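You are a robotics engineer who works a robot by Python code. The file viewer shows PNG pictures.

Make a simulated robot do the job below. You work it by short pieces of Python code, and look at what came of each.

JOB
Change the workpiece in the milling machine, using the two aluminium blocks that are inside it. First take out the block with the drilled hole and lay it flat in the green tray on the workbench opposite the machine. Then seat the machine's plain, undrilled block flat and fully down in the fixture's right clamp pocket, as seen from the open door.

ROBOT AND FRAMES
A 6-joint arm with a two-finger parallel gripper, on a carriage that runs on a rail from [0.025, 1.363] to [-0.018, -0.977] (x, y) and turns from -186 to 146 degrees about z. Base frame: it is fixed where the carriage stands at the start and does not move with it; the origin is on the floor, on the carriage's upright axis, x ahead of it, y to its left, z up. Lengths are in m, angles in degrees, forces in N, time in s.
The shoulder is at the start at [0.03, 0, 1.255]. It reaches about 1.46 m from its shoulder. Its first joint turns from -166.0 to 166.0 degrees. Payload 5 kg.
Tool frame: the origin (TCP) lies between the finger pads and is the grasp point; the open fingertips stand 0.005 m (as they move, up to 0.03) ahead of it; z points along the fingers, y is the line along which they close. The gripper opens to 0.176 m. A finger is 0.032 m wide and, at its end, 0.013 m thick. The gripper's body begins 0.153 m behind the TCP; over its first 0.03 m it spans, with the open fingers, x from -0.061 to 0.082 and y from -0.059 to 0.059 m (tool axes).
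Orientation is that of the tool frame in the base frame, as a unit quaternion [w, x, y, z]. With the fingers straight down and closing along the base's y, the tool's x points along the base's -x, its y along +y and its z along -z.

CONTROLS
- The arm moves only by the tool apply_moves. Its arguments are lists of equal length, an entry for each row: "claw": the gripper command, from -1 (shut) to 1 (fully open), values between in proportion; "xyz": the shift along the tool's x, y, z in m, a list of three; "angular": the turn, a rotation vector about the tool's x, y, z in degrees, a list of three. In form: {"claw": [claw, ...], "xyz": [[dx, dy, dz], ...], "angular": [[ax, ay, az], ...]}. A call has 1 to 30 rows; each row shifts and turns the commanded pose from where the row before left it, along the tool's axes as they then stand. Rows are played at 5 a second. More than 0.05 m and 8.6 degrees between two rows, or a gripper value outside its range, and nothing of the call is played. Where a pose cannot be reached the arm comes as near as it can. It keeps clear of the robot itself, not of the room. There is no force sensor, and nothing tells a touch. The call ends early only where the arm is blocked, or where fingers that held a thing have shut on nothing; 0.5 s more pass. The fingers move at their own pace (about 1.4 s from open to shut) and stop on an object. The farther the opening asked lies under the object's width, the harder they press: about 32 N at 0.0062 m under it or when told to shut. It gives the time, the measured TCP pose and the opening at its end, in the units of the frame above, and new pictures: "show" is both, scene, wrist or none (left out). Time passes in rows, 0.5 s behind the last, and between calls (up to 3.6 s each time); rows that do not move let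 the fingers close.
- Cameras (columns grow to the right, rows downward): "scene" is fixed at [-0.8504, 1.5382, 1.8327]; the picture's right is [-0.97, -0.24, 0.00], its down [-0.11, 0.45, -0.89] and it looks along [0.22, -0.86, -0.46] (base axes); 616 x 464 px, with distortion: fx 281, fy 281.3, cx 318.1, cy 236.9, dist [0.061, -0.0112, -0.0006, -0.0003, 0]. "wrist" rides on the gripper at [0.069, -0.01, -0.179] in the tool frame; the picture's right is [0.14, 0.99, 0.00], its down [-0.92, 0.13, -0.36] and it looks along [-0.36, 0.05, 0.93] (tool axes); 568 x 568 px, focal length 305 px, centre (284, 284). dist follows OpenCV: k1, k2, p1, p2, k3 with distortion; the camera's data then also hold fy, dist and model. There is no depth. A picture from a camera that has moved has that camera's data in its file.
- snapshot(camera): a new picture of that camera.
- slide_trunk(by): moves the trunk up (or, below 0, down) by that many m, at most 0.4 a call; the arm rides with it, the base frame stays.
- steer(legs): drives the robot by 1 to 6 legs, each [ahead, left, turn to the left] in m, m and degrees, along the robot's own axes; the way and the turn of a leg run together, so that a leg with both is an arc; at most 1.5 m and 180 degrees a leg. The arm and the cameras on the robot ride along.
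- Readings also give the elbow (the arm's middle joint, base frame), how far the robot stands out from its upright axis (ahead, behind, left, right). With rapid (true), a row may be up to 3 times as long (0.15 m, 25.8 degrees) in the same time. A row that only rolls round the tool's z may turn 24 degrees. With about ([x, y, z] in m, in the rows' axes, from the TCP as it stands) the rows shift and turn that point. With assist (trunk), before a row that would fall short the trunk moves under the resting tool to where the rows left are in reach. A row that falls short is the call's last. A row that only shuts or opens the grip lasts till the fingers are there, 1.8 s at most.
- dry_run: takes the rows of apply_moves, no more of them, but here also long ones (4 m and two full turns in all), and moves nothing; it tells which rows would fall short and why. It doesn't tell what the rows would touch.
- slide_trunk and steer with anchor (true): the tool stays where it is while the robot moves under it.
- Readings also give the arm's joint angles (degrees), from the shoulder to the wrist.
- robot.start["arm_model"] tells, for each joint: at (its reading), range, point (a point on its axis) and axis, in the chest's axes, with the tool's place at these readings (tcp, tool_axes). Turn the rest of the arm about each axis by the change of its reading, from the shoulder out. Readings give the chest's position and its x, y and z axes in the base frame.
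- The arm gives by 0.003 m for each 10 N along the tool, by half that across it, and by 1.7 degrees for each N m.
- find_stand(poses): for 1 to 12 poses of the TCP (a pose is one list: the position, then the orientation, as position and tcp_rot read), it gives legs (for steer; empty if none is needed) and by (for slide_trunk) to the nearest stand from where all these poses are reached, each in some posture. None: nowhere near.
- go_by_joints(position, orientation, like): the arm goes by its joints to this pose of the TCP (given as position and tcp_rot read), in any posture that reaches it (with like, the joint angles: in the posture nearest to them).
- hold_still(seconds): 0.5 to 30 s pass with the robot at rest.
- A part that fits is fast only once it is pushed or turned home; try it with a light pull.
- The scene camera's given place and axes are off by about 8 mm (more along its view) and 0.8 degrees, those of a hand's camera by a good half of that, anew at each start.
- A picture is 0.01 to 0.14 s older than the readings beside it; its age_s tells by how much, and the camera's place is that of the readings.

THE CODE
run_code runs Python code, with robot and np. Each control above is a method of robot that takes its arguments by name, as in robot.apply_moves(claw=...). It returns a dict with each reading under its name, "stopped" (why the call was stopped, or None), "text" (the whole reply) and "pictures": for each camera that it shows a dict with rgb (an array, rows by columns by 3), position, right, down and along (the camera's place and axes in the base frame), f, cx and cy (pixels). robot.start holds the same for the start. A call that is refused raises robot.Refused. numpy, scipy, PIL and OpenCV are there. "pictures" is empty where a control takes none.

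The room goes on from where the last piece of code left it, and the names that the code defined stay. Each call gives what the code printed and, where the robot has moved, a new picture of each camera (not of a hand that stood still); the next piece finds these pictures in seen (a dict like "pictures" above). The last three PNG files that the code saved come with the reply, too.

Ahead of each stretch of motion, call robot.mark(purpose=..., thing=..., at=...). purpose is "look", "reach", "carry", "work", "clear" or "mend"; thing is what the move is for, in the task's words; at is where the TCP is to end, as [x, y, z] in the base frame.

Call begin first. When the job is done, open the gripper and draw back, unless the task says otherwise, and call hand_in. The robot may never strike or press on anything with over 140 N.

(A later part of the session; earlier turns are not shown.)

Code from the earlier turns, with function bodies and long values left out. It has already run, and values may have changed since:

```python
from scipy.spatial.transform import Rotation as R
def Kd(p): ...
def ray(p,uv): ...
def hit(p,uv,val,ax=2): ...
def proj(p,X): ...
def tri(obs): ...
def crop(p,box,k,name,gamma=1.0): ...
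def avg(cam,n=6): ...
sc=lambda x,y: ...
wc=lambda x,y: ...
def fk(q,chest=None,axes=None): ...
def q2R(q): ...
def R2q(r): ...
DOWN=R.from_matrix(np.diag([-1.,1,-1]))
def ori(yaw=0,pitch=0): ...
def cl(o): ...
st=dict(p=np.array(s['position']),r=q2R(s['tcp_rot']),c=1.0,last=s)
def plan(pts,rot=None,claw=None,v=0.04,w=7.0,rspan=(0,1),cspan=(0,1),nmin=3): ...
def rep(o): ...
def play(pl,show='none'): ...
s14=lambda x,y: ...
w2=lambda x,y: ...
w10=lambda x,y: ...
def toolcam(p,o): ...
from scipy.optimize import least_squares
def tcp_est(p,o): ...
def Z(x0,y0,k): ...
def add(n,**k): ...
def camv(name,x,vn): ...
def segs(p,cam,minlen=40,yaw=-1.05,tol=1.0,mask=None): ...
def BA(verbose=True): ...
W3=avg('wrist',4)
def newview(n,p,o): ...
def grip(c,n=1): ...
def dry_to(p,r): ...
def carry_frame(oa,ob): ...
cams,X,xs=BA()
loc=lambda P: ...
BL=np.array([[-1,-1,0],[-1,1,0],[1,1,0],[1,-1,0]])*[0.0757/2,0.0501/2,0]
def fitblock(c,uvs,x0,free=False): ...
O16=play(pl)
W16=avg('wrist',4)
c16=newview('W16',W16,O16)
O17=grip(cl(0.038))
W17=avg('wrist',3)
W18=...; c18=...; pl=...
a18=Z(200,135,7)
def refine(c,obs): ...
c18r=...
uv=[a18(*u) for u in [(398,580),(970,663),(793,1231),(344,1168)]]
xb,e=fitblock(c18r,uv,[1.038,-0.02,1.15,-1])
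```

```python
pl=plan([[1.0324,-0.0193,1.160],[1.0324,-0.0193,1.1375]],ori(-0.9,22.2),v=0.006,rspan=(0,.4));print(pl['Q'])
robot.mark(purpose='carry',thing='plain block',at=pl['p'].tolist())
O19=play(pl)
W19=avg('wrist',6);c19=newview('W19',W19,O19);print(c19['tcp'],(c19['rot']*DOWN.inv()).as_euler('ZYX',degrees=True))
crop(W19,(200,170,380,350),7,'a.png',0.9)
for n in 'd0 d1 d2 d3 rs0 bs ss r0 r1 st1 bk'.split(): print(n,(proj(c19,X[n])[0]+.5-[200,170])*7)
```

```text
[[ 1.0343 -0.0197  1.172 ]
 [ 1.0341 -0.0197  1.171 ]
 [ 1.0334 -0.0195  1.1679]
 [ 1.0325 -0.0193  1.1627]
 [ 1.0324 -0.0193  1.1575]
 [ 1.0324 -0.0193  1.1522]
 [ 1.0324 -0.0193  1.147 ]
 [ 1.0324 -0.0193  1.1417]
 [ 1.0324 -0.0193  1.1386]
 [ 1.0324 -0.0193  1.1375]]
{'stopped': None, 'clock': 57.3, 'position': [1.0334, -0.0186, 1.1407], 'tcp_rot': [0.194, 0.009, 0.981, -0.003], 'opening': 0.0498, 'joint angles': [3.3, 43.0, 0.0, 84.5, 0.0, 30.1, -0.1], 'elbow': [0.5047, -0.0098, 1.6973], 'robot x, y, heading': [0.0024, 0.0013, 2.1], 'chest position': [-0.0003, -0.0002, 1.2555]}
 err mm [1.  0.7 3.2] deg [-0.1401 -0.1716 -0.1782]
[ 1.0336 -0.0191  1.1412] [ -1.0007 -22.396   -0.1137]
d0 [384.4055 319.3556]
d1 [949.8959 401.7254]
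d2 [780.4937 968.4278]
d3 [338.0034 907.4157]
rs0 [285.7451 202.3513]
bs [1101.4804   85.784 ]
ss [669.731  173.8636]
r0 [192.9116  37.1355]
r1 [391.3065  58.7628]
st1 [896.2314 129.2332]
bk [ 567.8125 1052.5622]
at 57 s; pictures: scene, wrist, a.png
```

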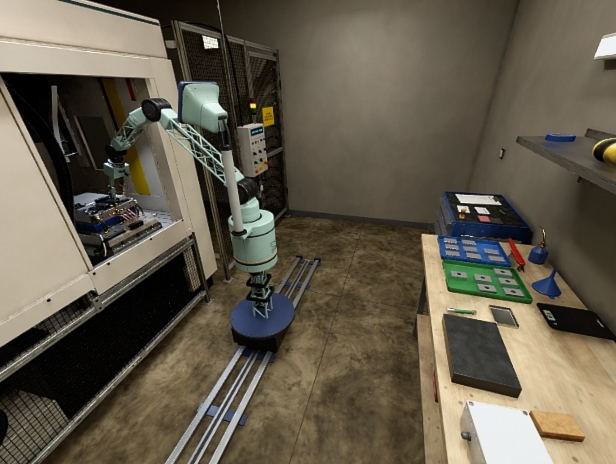

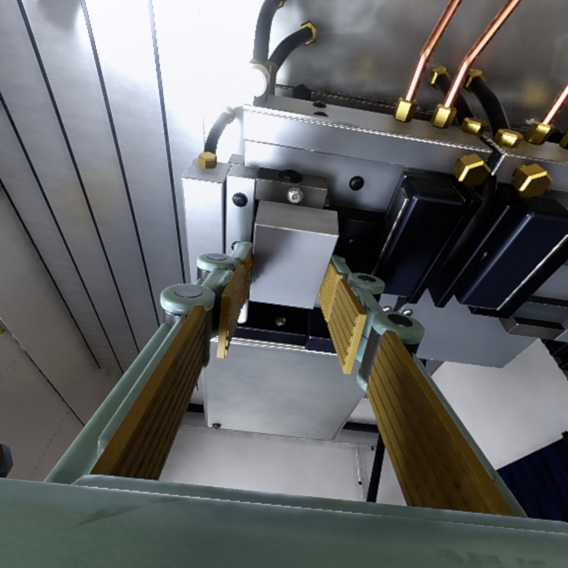

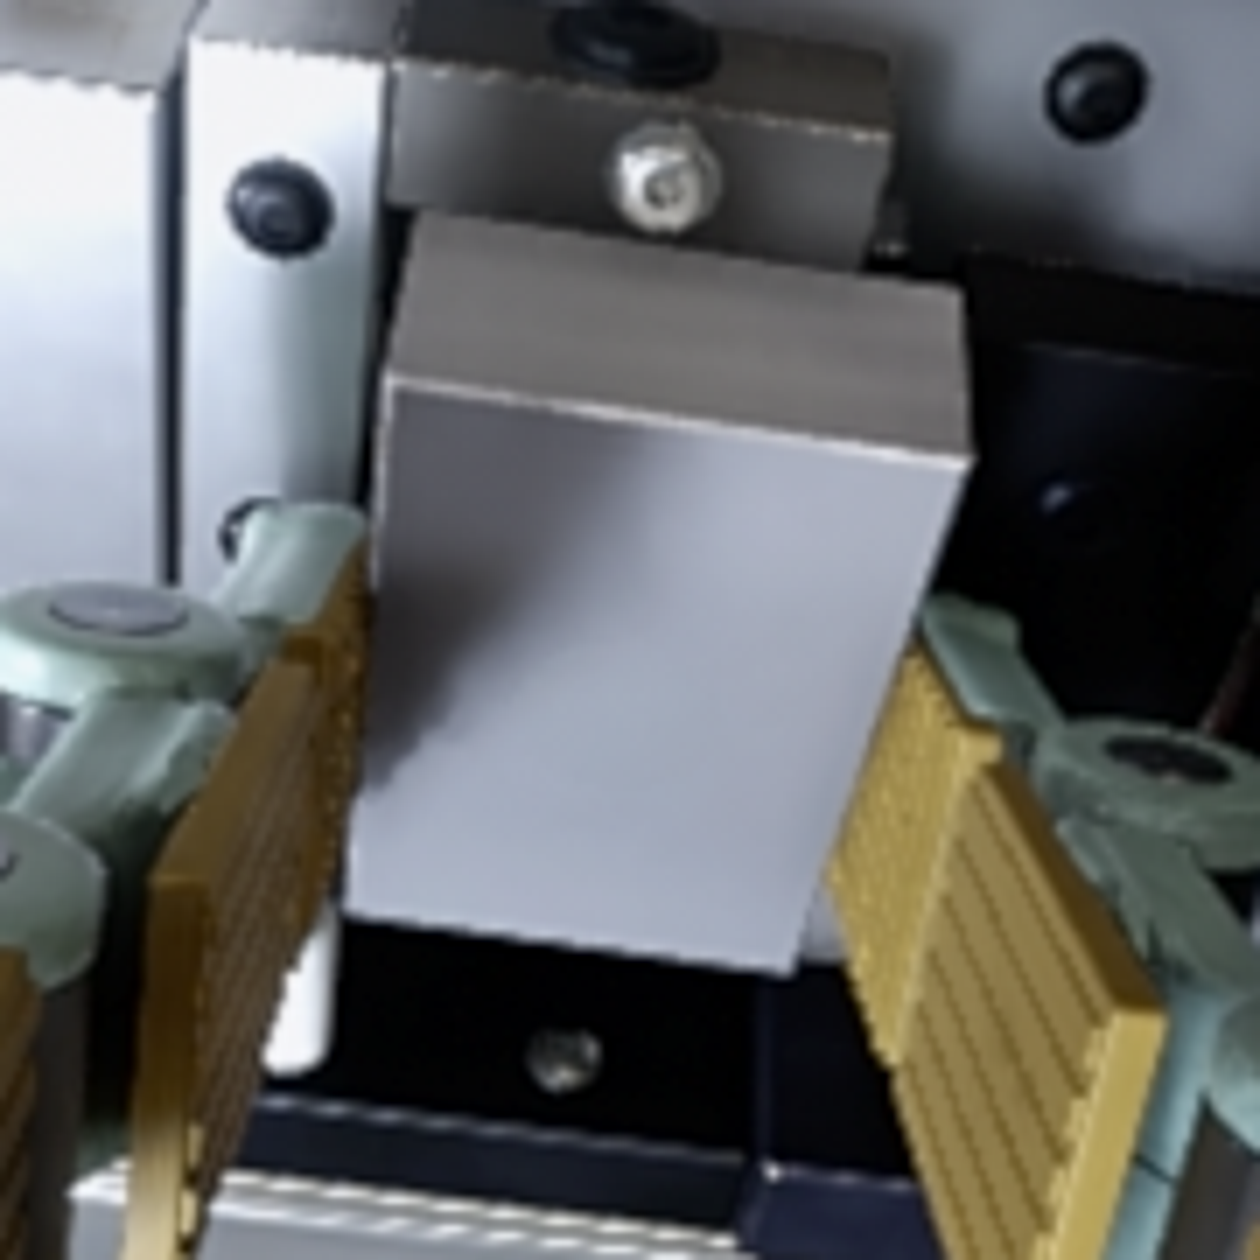

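```python
a19=Z(200,170,7)
c19r=refine(c19,{n:a19(*u) for n,u in dict(rs0=(280,209),bs=(1097,93),ss=(665,179),r0=(189,42),r1=(387,65),st1=(891,135),st2=(860,271),bk=(563,1058)).items()})
uv=[a19(*u) for u in [(388,380),(973,461),(793,974),(343,913)]]
xb,e=fitblock(c19r,uv,[1.038,-0.02,1.12,-1],True);print(xb,e,loc(xb[:3]))
Rb=R.from_euler('ZYX',xb[3:],degrees=True);bot=Rb.apply(BL+[0,0,-0.0254])+xb[:3];print(loc(bot),(proj(c19r,bot)+.5-[200,170])*7)
print('lower near edge',loc([hit(c19r,a19(*u),X['st2'][2]) for u in [(417,211),(961,291)]]),'stop edge',loc([hit(c19r,a19(*u),X['st2'][2]) for u in [(392,206),(860,271)]]))
crop(W19,(245,185,345,245),13,'a.png',0.7);crop(W3,(245,185,345,245),13,'b.png',0.7);crop(W18,(245,160,345,235),13,'c.png',0.7)
```

```text
refine [-0.4396  0.4204 -0.3816] [-0.0118  0.0501  0.0505] 0.20675121618774028
[ 1.0373 -0.0187  1.1239 -1.1305  6.1828 -0.6649] 0.32541777254459703 [-0.9648  1.6286  4.9935]
[[-41.3563 -23.6225 -15.8916]
 [-41.3048  26.4741 -16.4696]
 [ 33.9546  26.3027 -24.6225]
 [ 33.9031 -23.7939 -24.0445]] [[420.5236 201.1718]
 [958.1375 281.5249]
 [790.7218 799.3191]
 [373.8538 743.8254]]
lower near edge [[-39.683  -23.9406 -17.0467]
 [-40.0727  27.11   -17.0467]] stop edge [[-39.7985 -26.2658 -17.0467]
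 [-40.5217  17.4146 -17.0467]]
at 57 s; pictures: a.png, b.png, c.png
```

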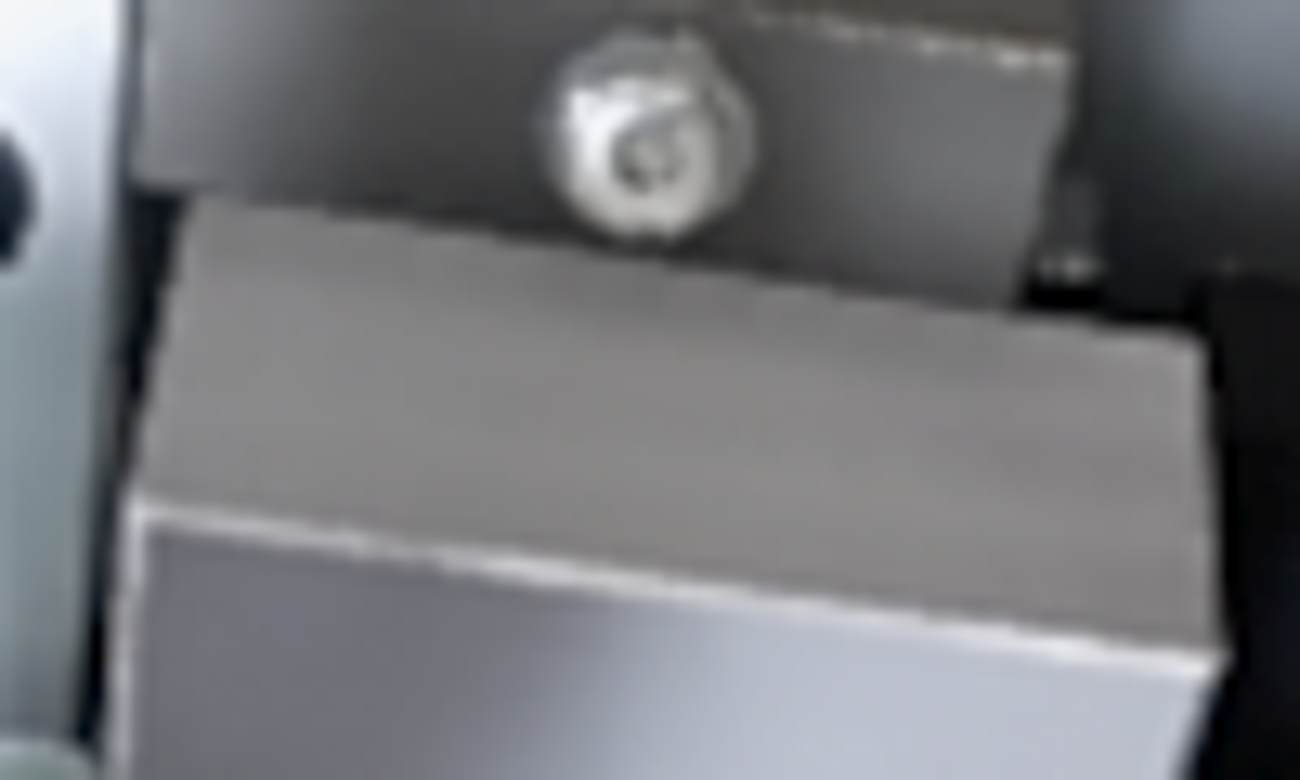

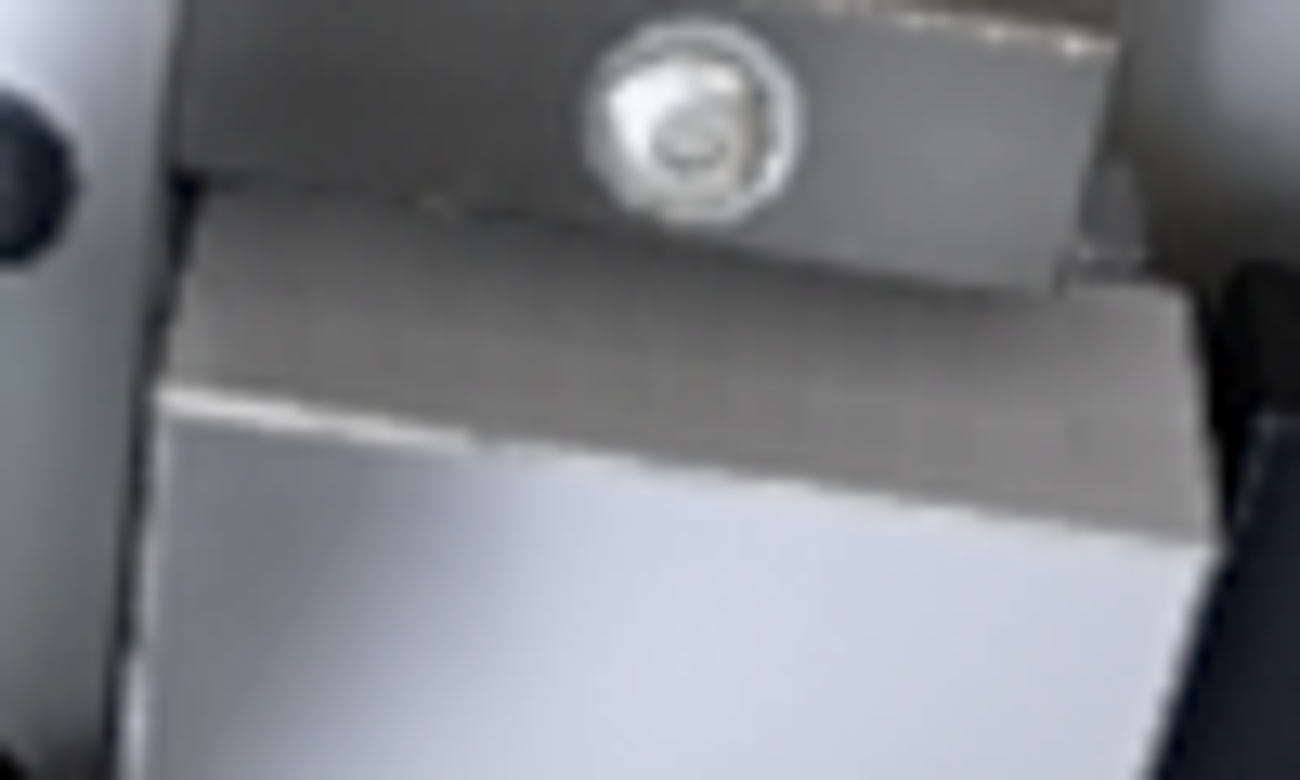

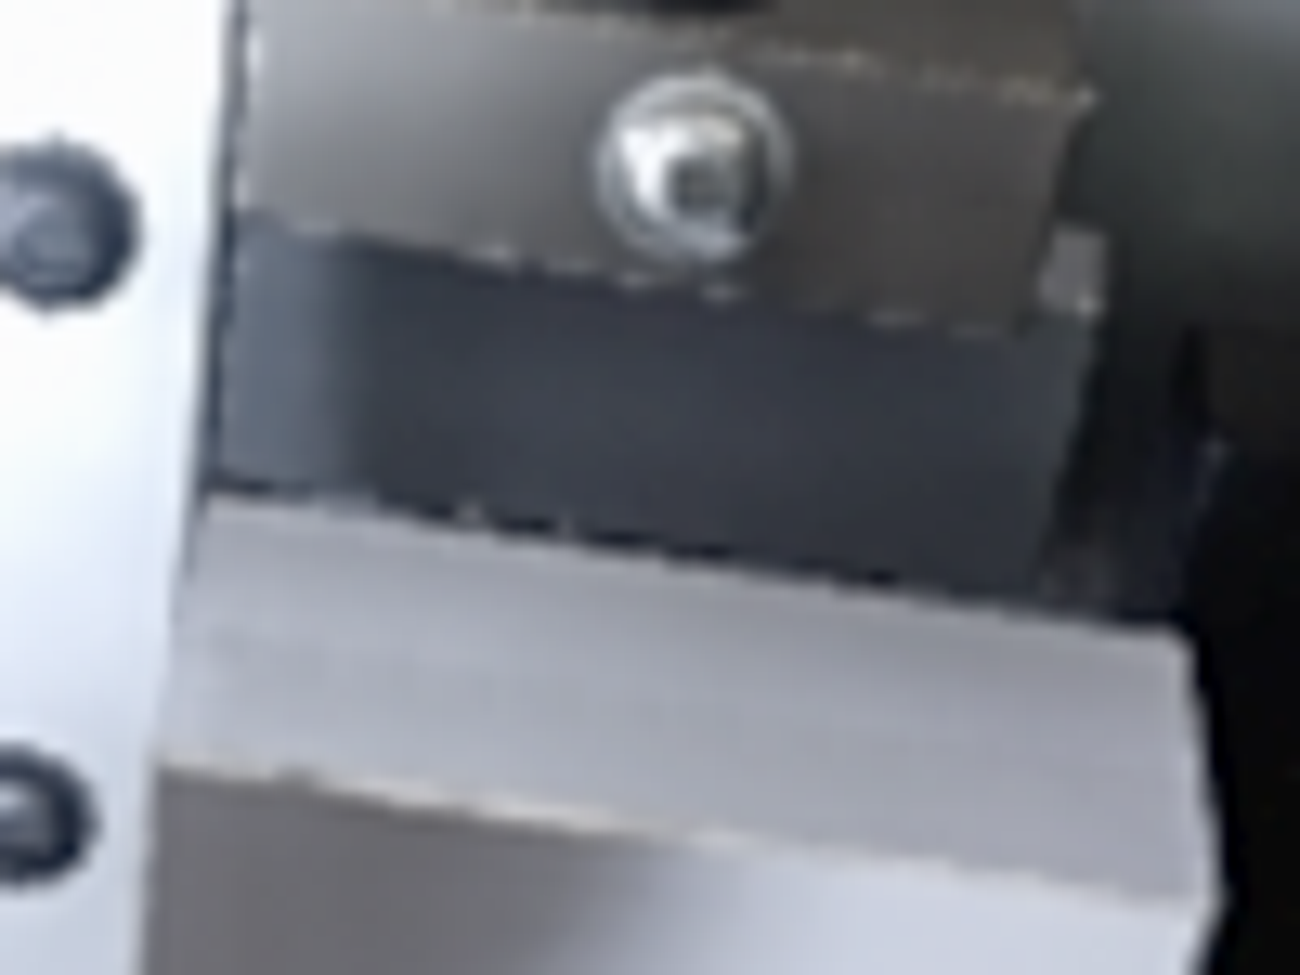

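```python
pl=plan([st['p']+[0.0035,-0.0004,0.0012]],v=0.002)
robot.mark(purpose='mend',thing='plain block',at=pl['p'].tolist())
O20=play(pl)
W20=avg('wrist',6);c20=newview('W20',W20,O20);print(c20['tcp'],(c20['rot']*DOWN.inv()).as_euler('ZYX',degrees=True))
crop(W20,(200,165,380,345),7,'a.png',0.9);crop(W20,(245,185,345,245),13,'b.png',0.7)
```

```text
{'stopped': None, 'clock': 58.2, 'position': [1.0344, -0.0189, 1.141], 'tcp_rot': [0.197, 0.009, 0.98, -0.002], 'opening': 0.0498, 'joint angles': [3.3, 43.1, 0.0, 84.4, 0.0, 29.8, -0.1], 'elbow': [0.5071, -0.0118, 1.6958], 'robot x, y, heading': [0.0024, 0.0013, 2.1], 'chest position': [-0.0004, -0.0002, 1.2555]}
 err mm [-1.5  0.8  2.3] deg [-0.0305 -0.532  -0.1566]
[ 1.0351 -0.0193  1.1409] [ -1.0742 -22.6741  -0.0693]
at 58 s; pictures: scene, wrist, a.png, b.png
```

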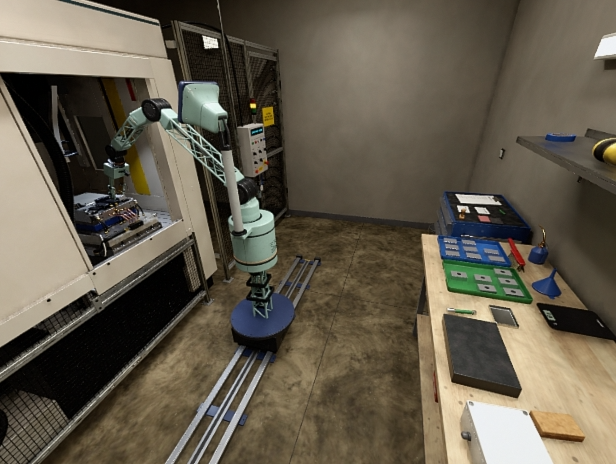

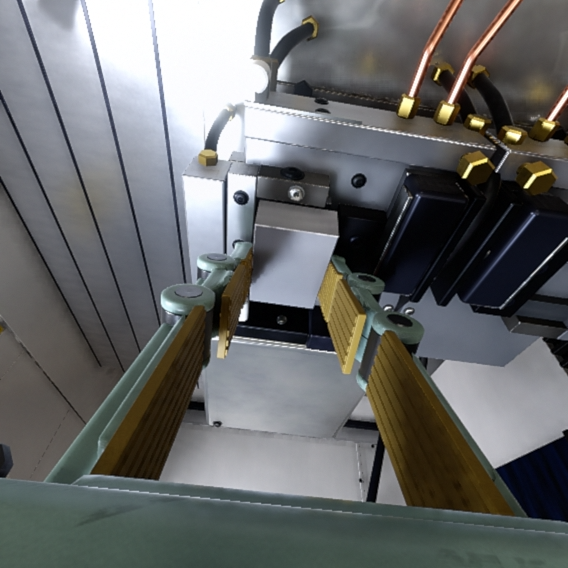

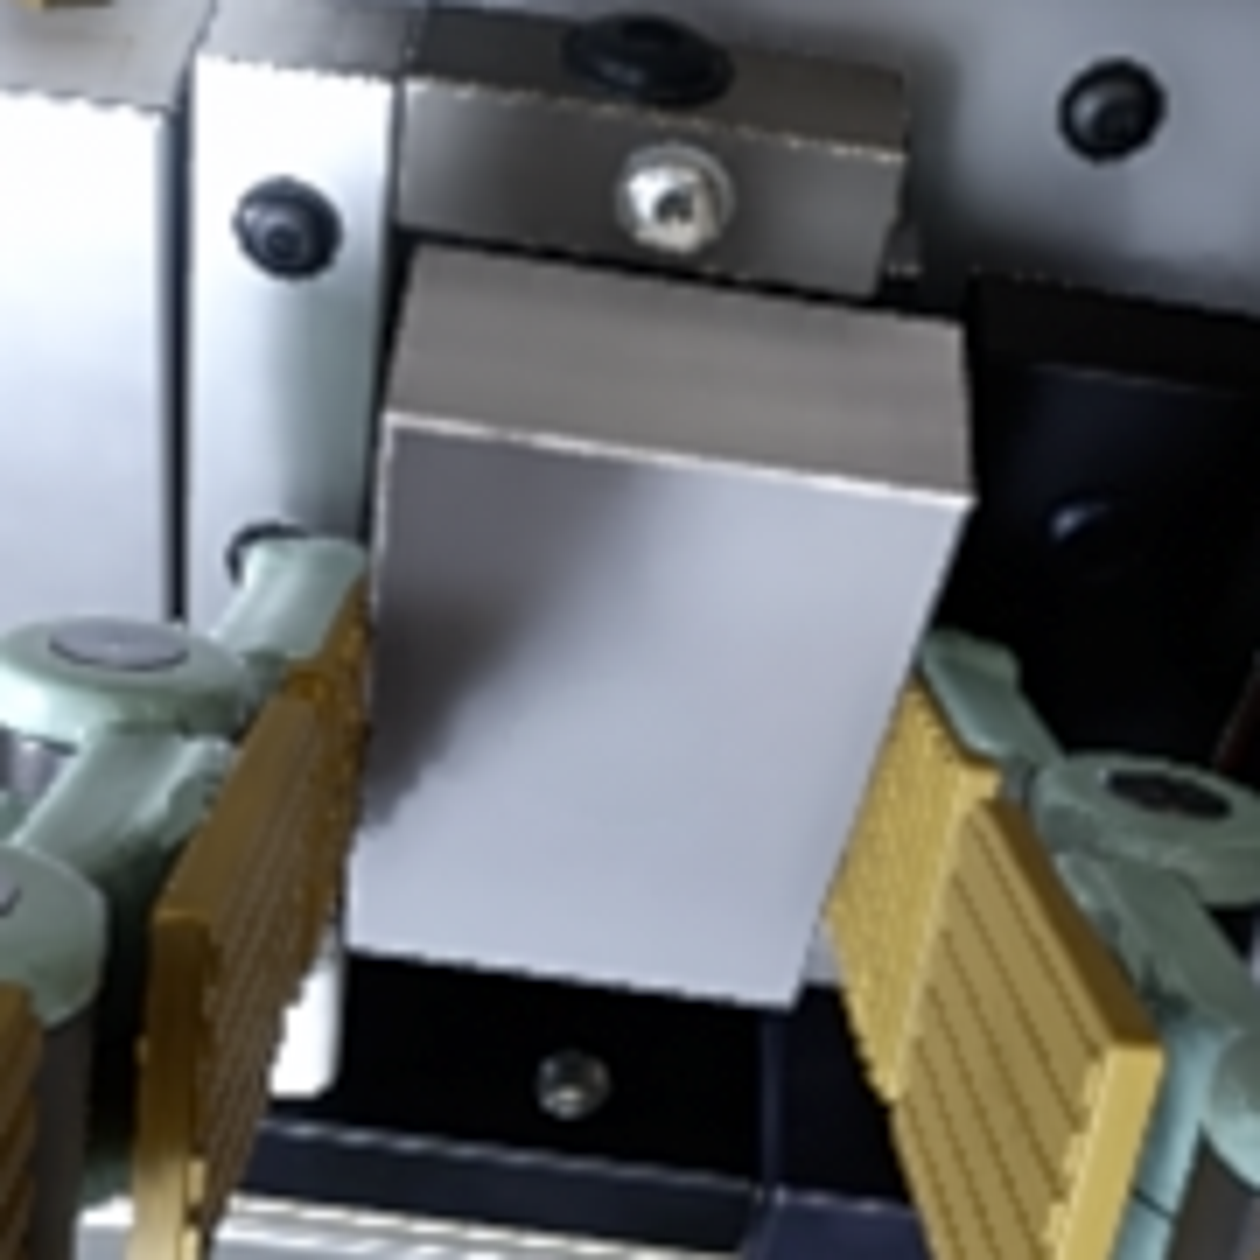

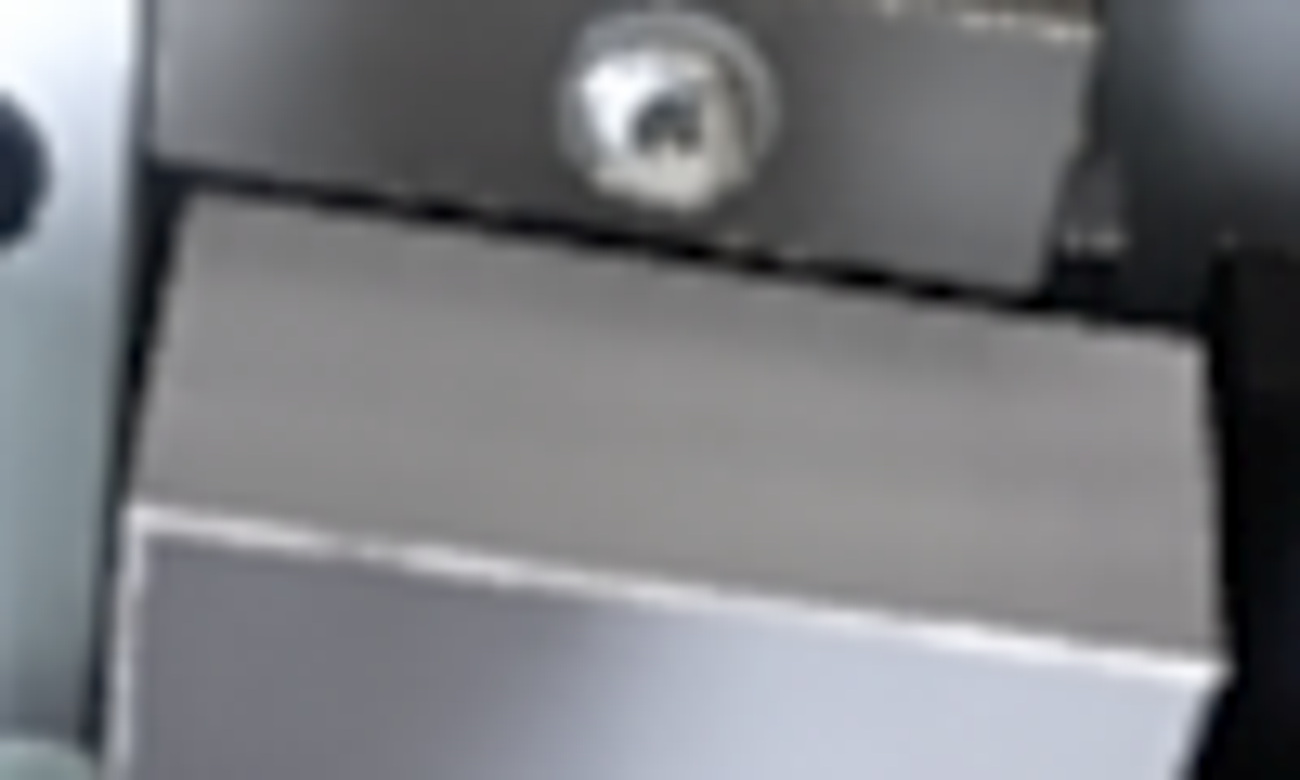

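```python
pl=plan([st['p']+[-0.0038,0,-0.0036]],ori(-0.9,27.9),v=0.002,w=1.5);print(pl['Q'])
robot.mark(purpose='mend',thing='plain block',at=pl['p'].tolist())
O21=play(pl)
W21=avg('wrist',6);c21=newview('W21',W21,O21);print(c21['tcp'],(c21['rot']*DOWN.inv()).as_euler('ZYX',degrees=True))
crop(W21,(200,165,380,345),7,'a.png',0.9);crop(W21,(245,185,345,245),13,'b.png',0.7)
for n in 'd0 d1 d2 d3 rs0 bs ss r0 r1 st1 bk'.split(): print(n,(proj(c21,X[n])[0]+.5-[200,165])*7)
```

```text
[[ 1.0359 -0.0197  1.1387]
 [ 1.0357 -0.0197  1.1385]
 [ 1.0352 -0.0197  1.1381]
 [ 1.0344 -0.0197  1.1373]
 [ 1.0336 -0.0197  1.1365]
 [ 1.0328 -0.0197  1.1357]
 [ 1.0323 -0.0197  1.1353]
 [ 1.0321 -0.0197  1.1351]]
{'stopped': None, 'clock': 59.8, 'position': [1.0336, -0.0194, 1.1368], 'tcp_rot': [0.248, 0.008, 0.969, -0.005], 'opening': 0.0498, 'joint angles': [3.2, 41.5, 0.0, 90.7, -1.0, 19.2, 0.8], 'elbow': [0.4938, -0.0049, 1.7129], 'robot x, y, heading': [0.0024, 0.0013, 2.1], 'chest position': [-0.0007, 0.0002, 1.2553]}
 err mm [1.5 0.3 1.7] deg [-0.3413 -0.8089 -0.1276]
[ 1.0319 -0.0189  1.1369] [ -0.8753 -28.6652  -0.4136]
d0 [371.1126 401.2195]
d1 [954.4837 487.3107]
d2 [780.2183 997.9904]
d3 [337.7163 935.4796]
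rs0 [271.5388 261.2897]
bs [1126.7128  131.0162]
ss [668.941  240.0068]
r0 [170.2925 101.7135]
r1 [377.3655 125.2961]
st1 [905.9203 197.2896]
bk [ 571.6514 1051.0654]
at 60 s; pictures: scene, wrist, a.png, b.png
```

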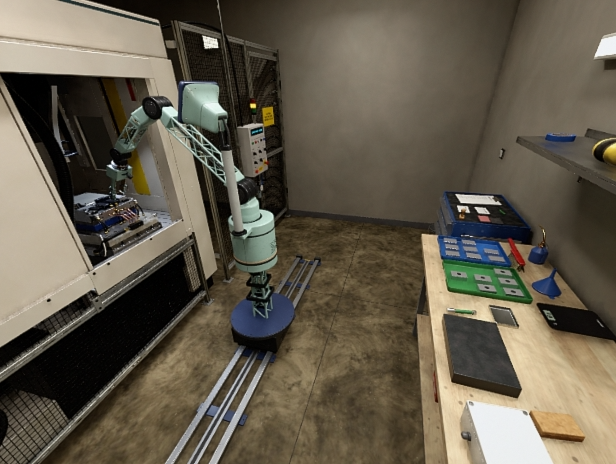

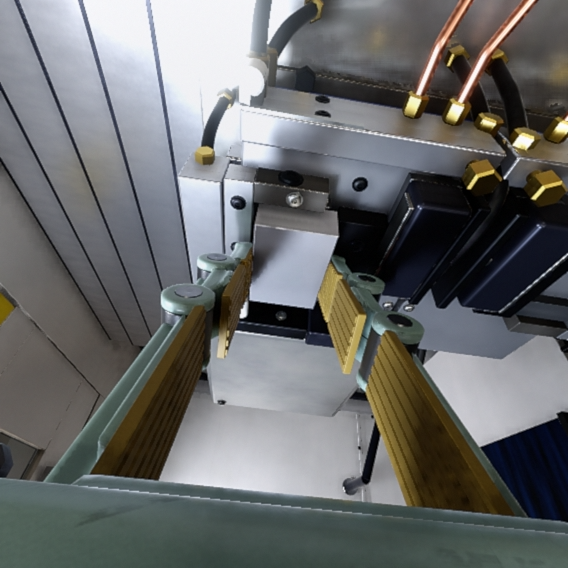

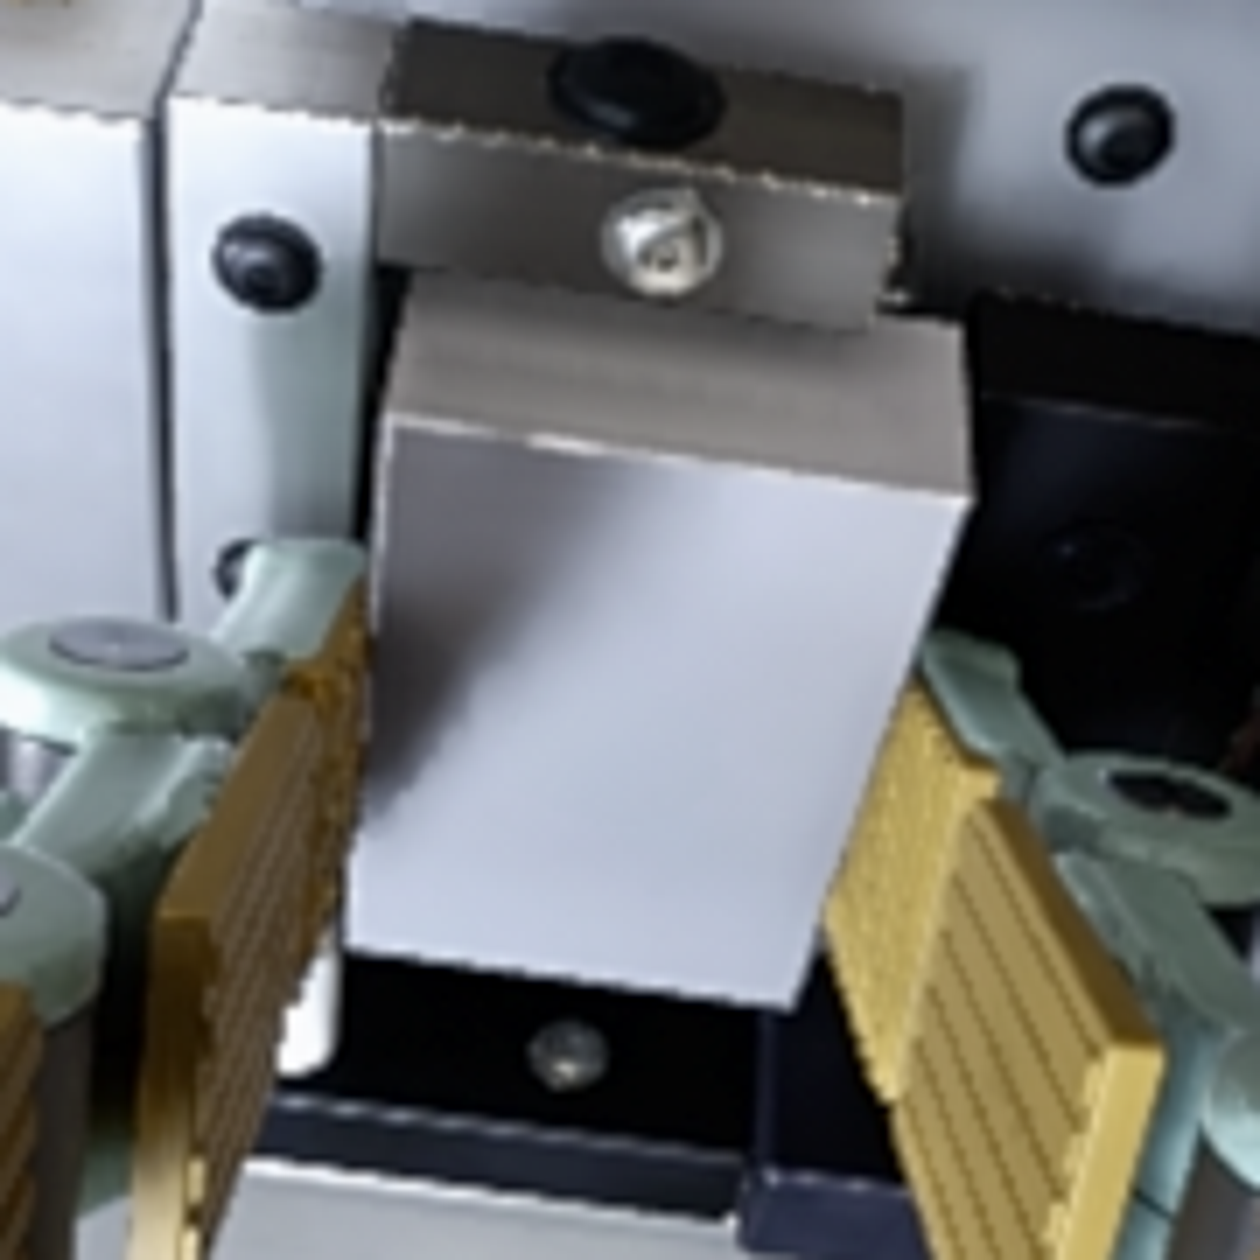

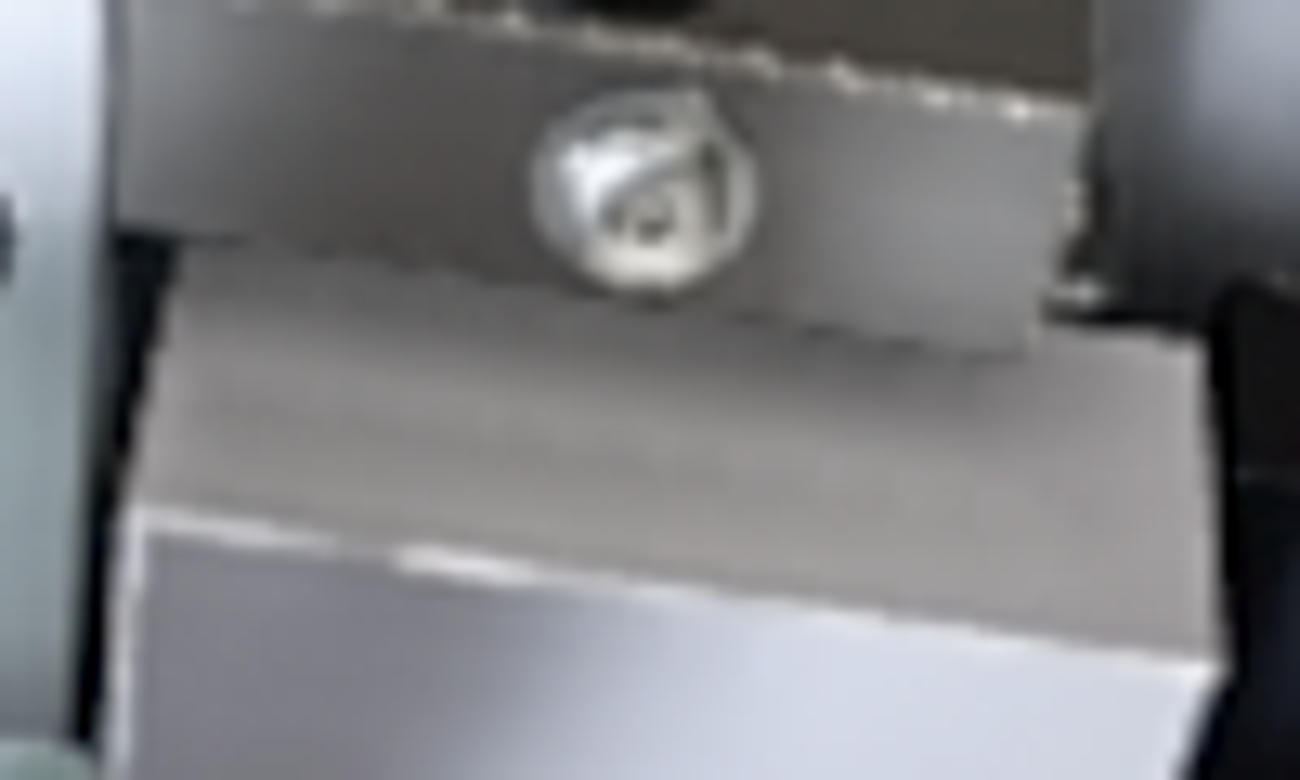

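```python
a21=Z(200,165,7)
c21r=refine(c21,{n:a21(*u) for n,u in dict(rs0=(267,263),bs=(1119,135),ss=(662,243),r0=(168,97),r1=(372,122),st1=(898,198),st2=(868,330),bk=(569,1054)).items()})
uv=[a21(*u) for u in [(386,415),(973,498),(793,1008),(343,946)]]
xb,e=fitblock(c21r,uv,[1.038,-0.02,1.12,-1],True);print(xb,e,loc(xb[:3]))
if abs(xb[4])<2 and loc(xb[:3])[2]<2.5:
    robot.mark(purpose='clear',thing='plain block',at=st['p'].tolist())
    O22=grip(cl(0.066))
    W22=avg('wrist',6);c22=newview('W22',W22,O22)
    crop(W22,(200,165,380,345),7,'a.png',0.9);crop(W22,(245,185,345,245),13,'b.png',0.7)
```

```text
refine [-0.2459  0.574   0.1742] [-0.1054  0.1385  0.0571] 0.6455687701626687
[ 1.0373 -0.0185  1.1209 -1.0858  0.3755 -0.7416] 0.29573035723493035 [-0.9559  1.8343  2.0541]
{'stopped': None, 'clock': 60.6, 'position': [1.0325, -0.0206, 1.1367], 'tcp_rot': [0.242, 0.011, 0.97, -0.004], 'opening': 0.0657, 'joint angles': [3.2, 41.6, 0.0, 90.2, -0.7, 20.1, 0.7], 'elbow': [0.4932, -0.0072, 1.7105], 'robot x, y, heading': [0.0024, 0.0013, 2.1], 'chest position': [-0.0003, 0.0002, 1.2553]}
at 61 s; pictures: scene, wrist, a.png, b.png
```

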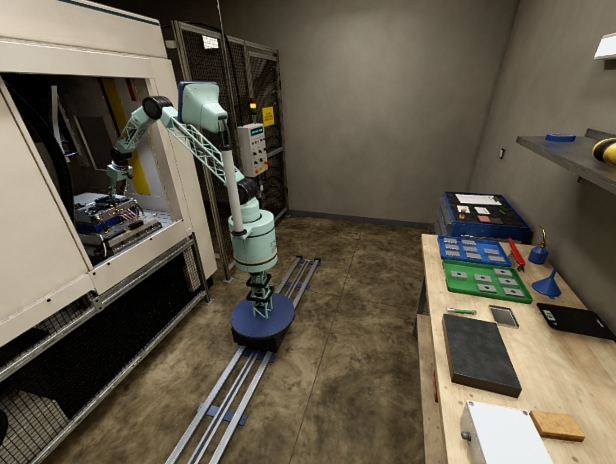

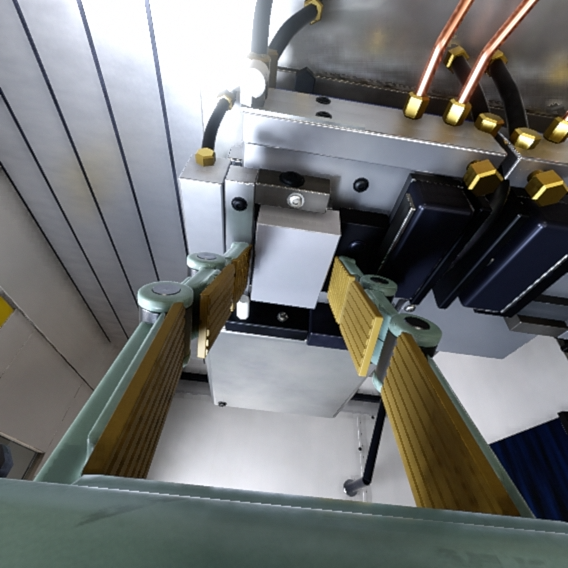

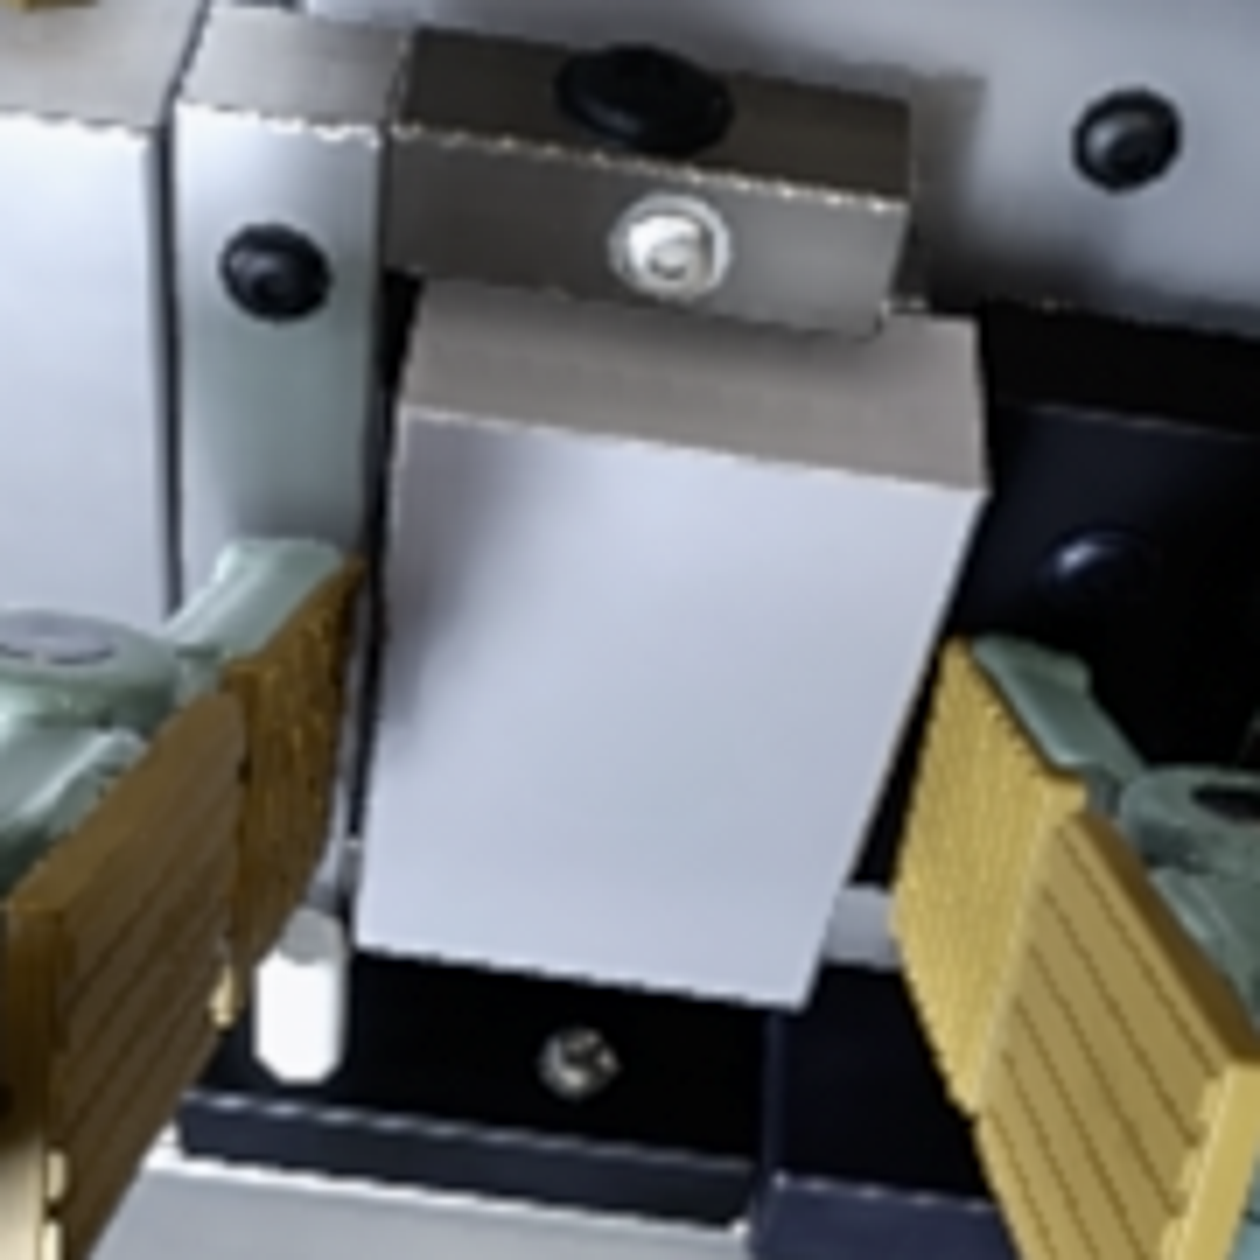

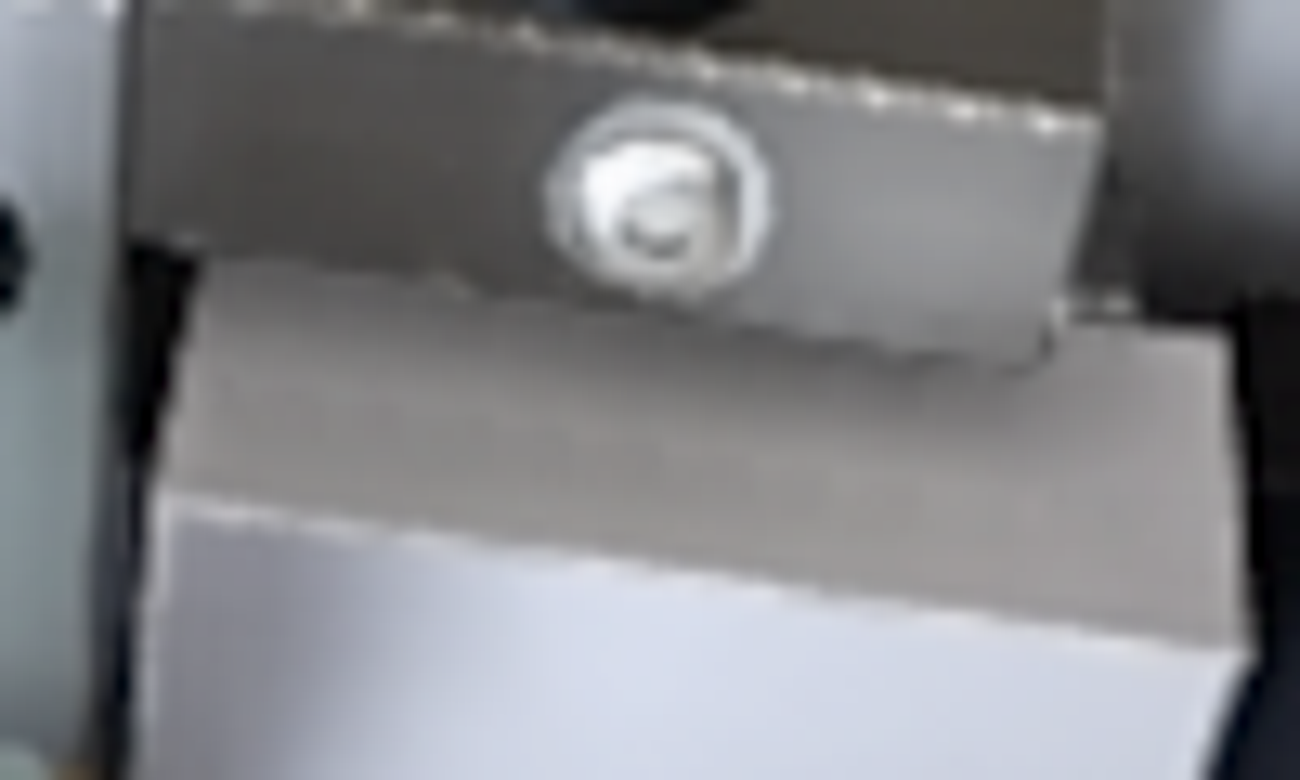

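```python
c22r=refine(c22,{n:a21(*u) for n,u in dict(rs0=(275,273),bs=(1127,139),ss=(670,249),r0=(178,106),r1=(380,133),st1=(906,206),st2=(876,338),bk=(578,1062)).items()})
uv22=[a21(*u) for u in [(400,408),(988,492),(805,1006),(356,946)]]
xb,e=fitblock(c22r,uv22,[1.038,-0.02,1.12,-1],True);print(xb,e,loc(xb[:3]))
pl=plan([[1.031,-0.0195,1.17],[1.0,-0.0195,1.225]],claw=cl(0.085),v=0.025,cspan=(.45,1))
robot.mark(purpose='clear',thing='plain block',at=pl['p'].tolist())
O23=play(pl)
W23=avg('wrist',6);c23=newview('W23',W23,O23)
crop(W23,(230,135,370,295),8,'a.png',0.8)
for n in 'd0 d1 d2 d3 rs0 rs1 rs2 js0 js1 bs ss r0 r1 st1 bk'.split(): print(n,(proj(c23,X[n])[0]+.5-[230,135])*8)
```

```text
refine [-0.4533  0.853  -0.6778] [-0.1106  0.0108  0.044 ] 0.8113321736053365
[ 1.0364 -0.0183  1.1203 -1.1607  0.512  -0.5127] 0.16391347573568282 [-1.9324  1.9896  1.4599]
{'stopped': None, 'clock': 62.6, 'position': [0.9996, -0.0195, 1.224], 'tcp_rot': [0.243, 0.007, 0.97, -0.002], 'opening': 0.0836, 'joint angles': [3.3, 34.9, 0.0, 91.7, 0.1, 25.5, -0.3], 'elbow': [0.4389, -0.0054, 1.7615], 'robot x, y, heading': [0.0024, 0.0013, 2.1], 'chest position': [-0.0002, 0.0005, 1.2551]}
 err mm [-0.4  0.  -1. ] deg [-0.0308 -0.2278  0.0663]
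d0 [282.7707 434.6452]
d1 [741.3521 504.4763]
d2 [611.1711 996.5968]
d3 [234.3638 940.8023]
rs0 [199.2087 333.6576]
rs1 [181.3643 614.9954]
rs2 [165.8283 847.312 ]
js0 [867.4067 595.148 ]
js1 [792.9147 824.4159]
bs [881.3713 232.9846]
ss [515.9247 311.9654]
r0 [126.9991 198.4107]
r1 [288.5184 216.8661]
st1 [701.722 275.688]
bk [ 429.9418 1084.1964]
at 63 s; pictures: scene, wrist, a.png
```

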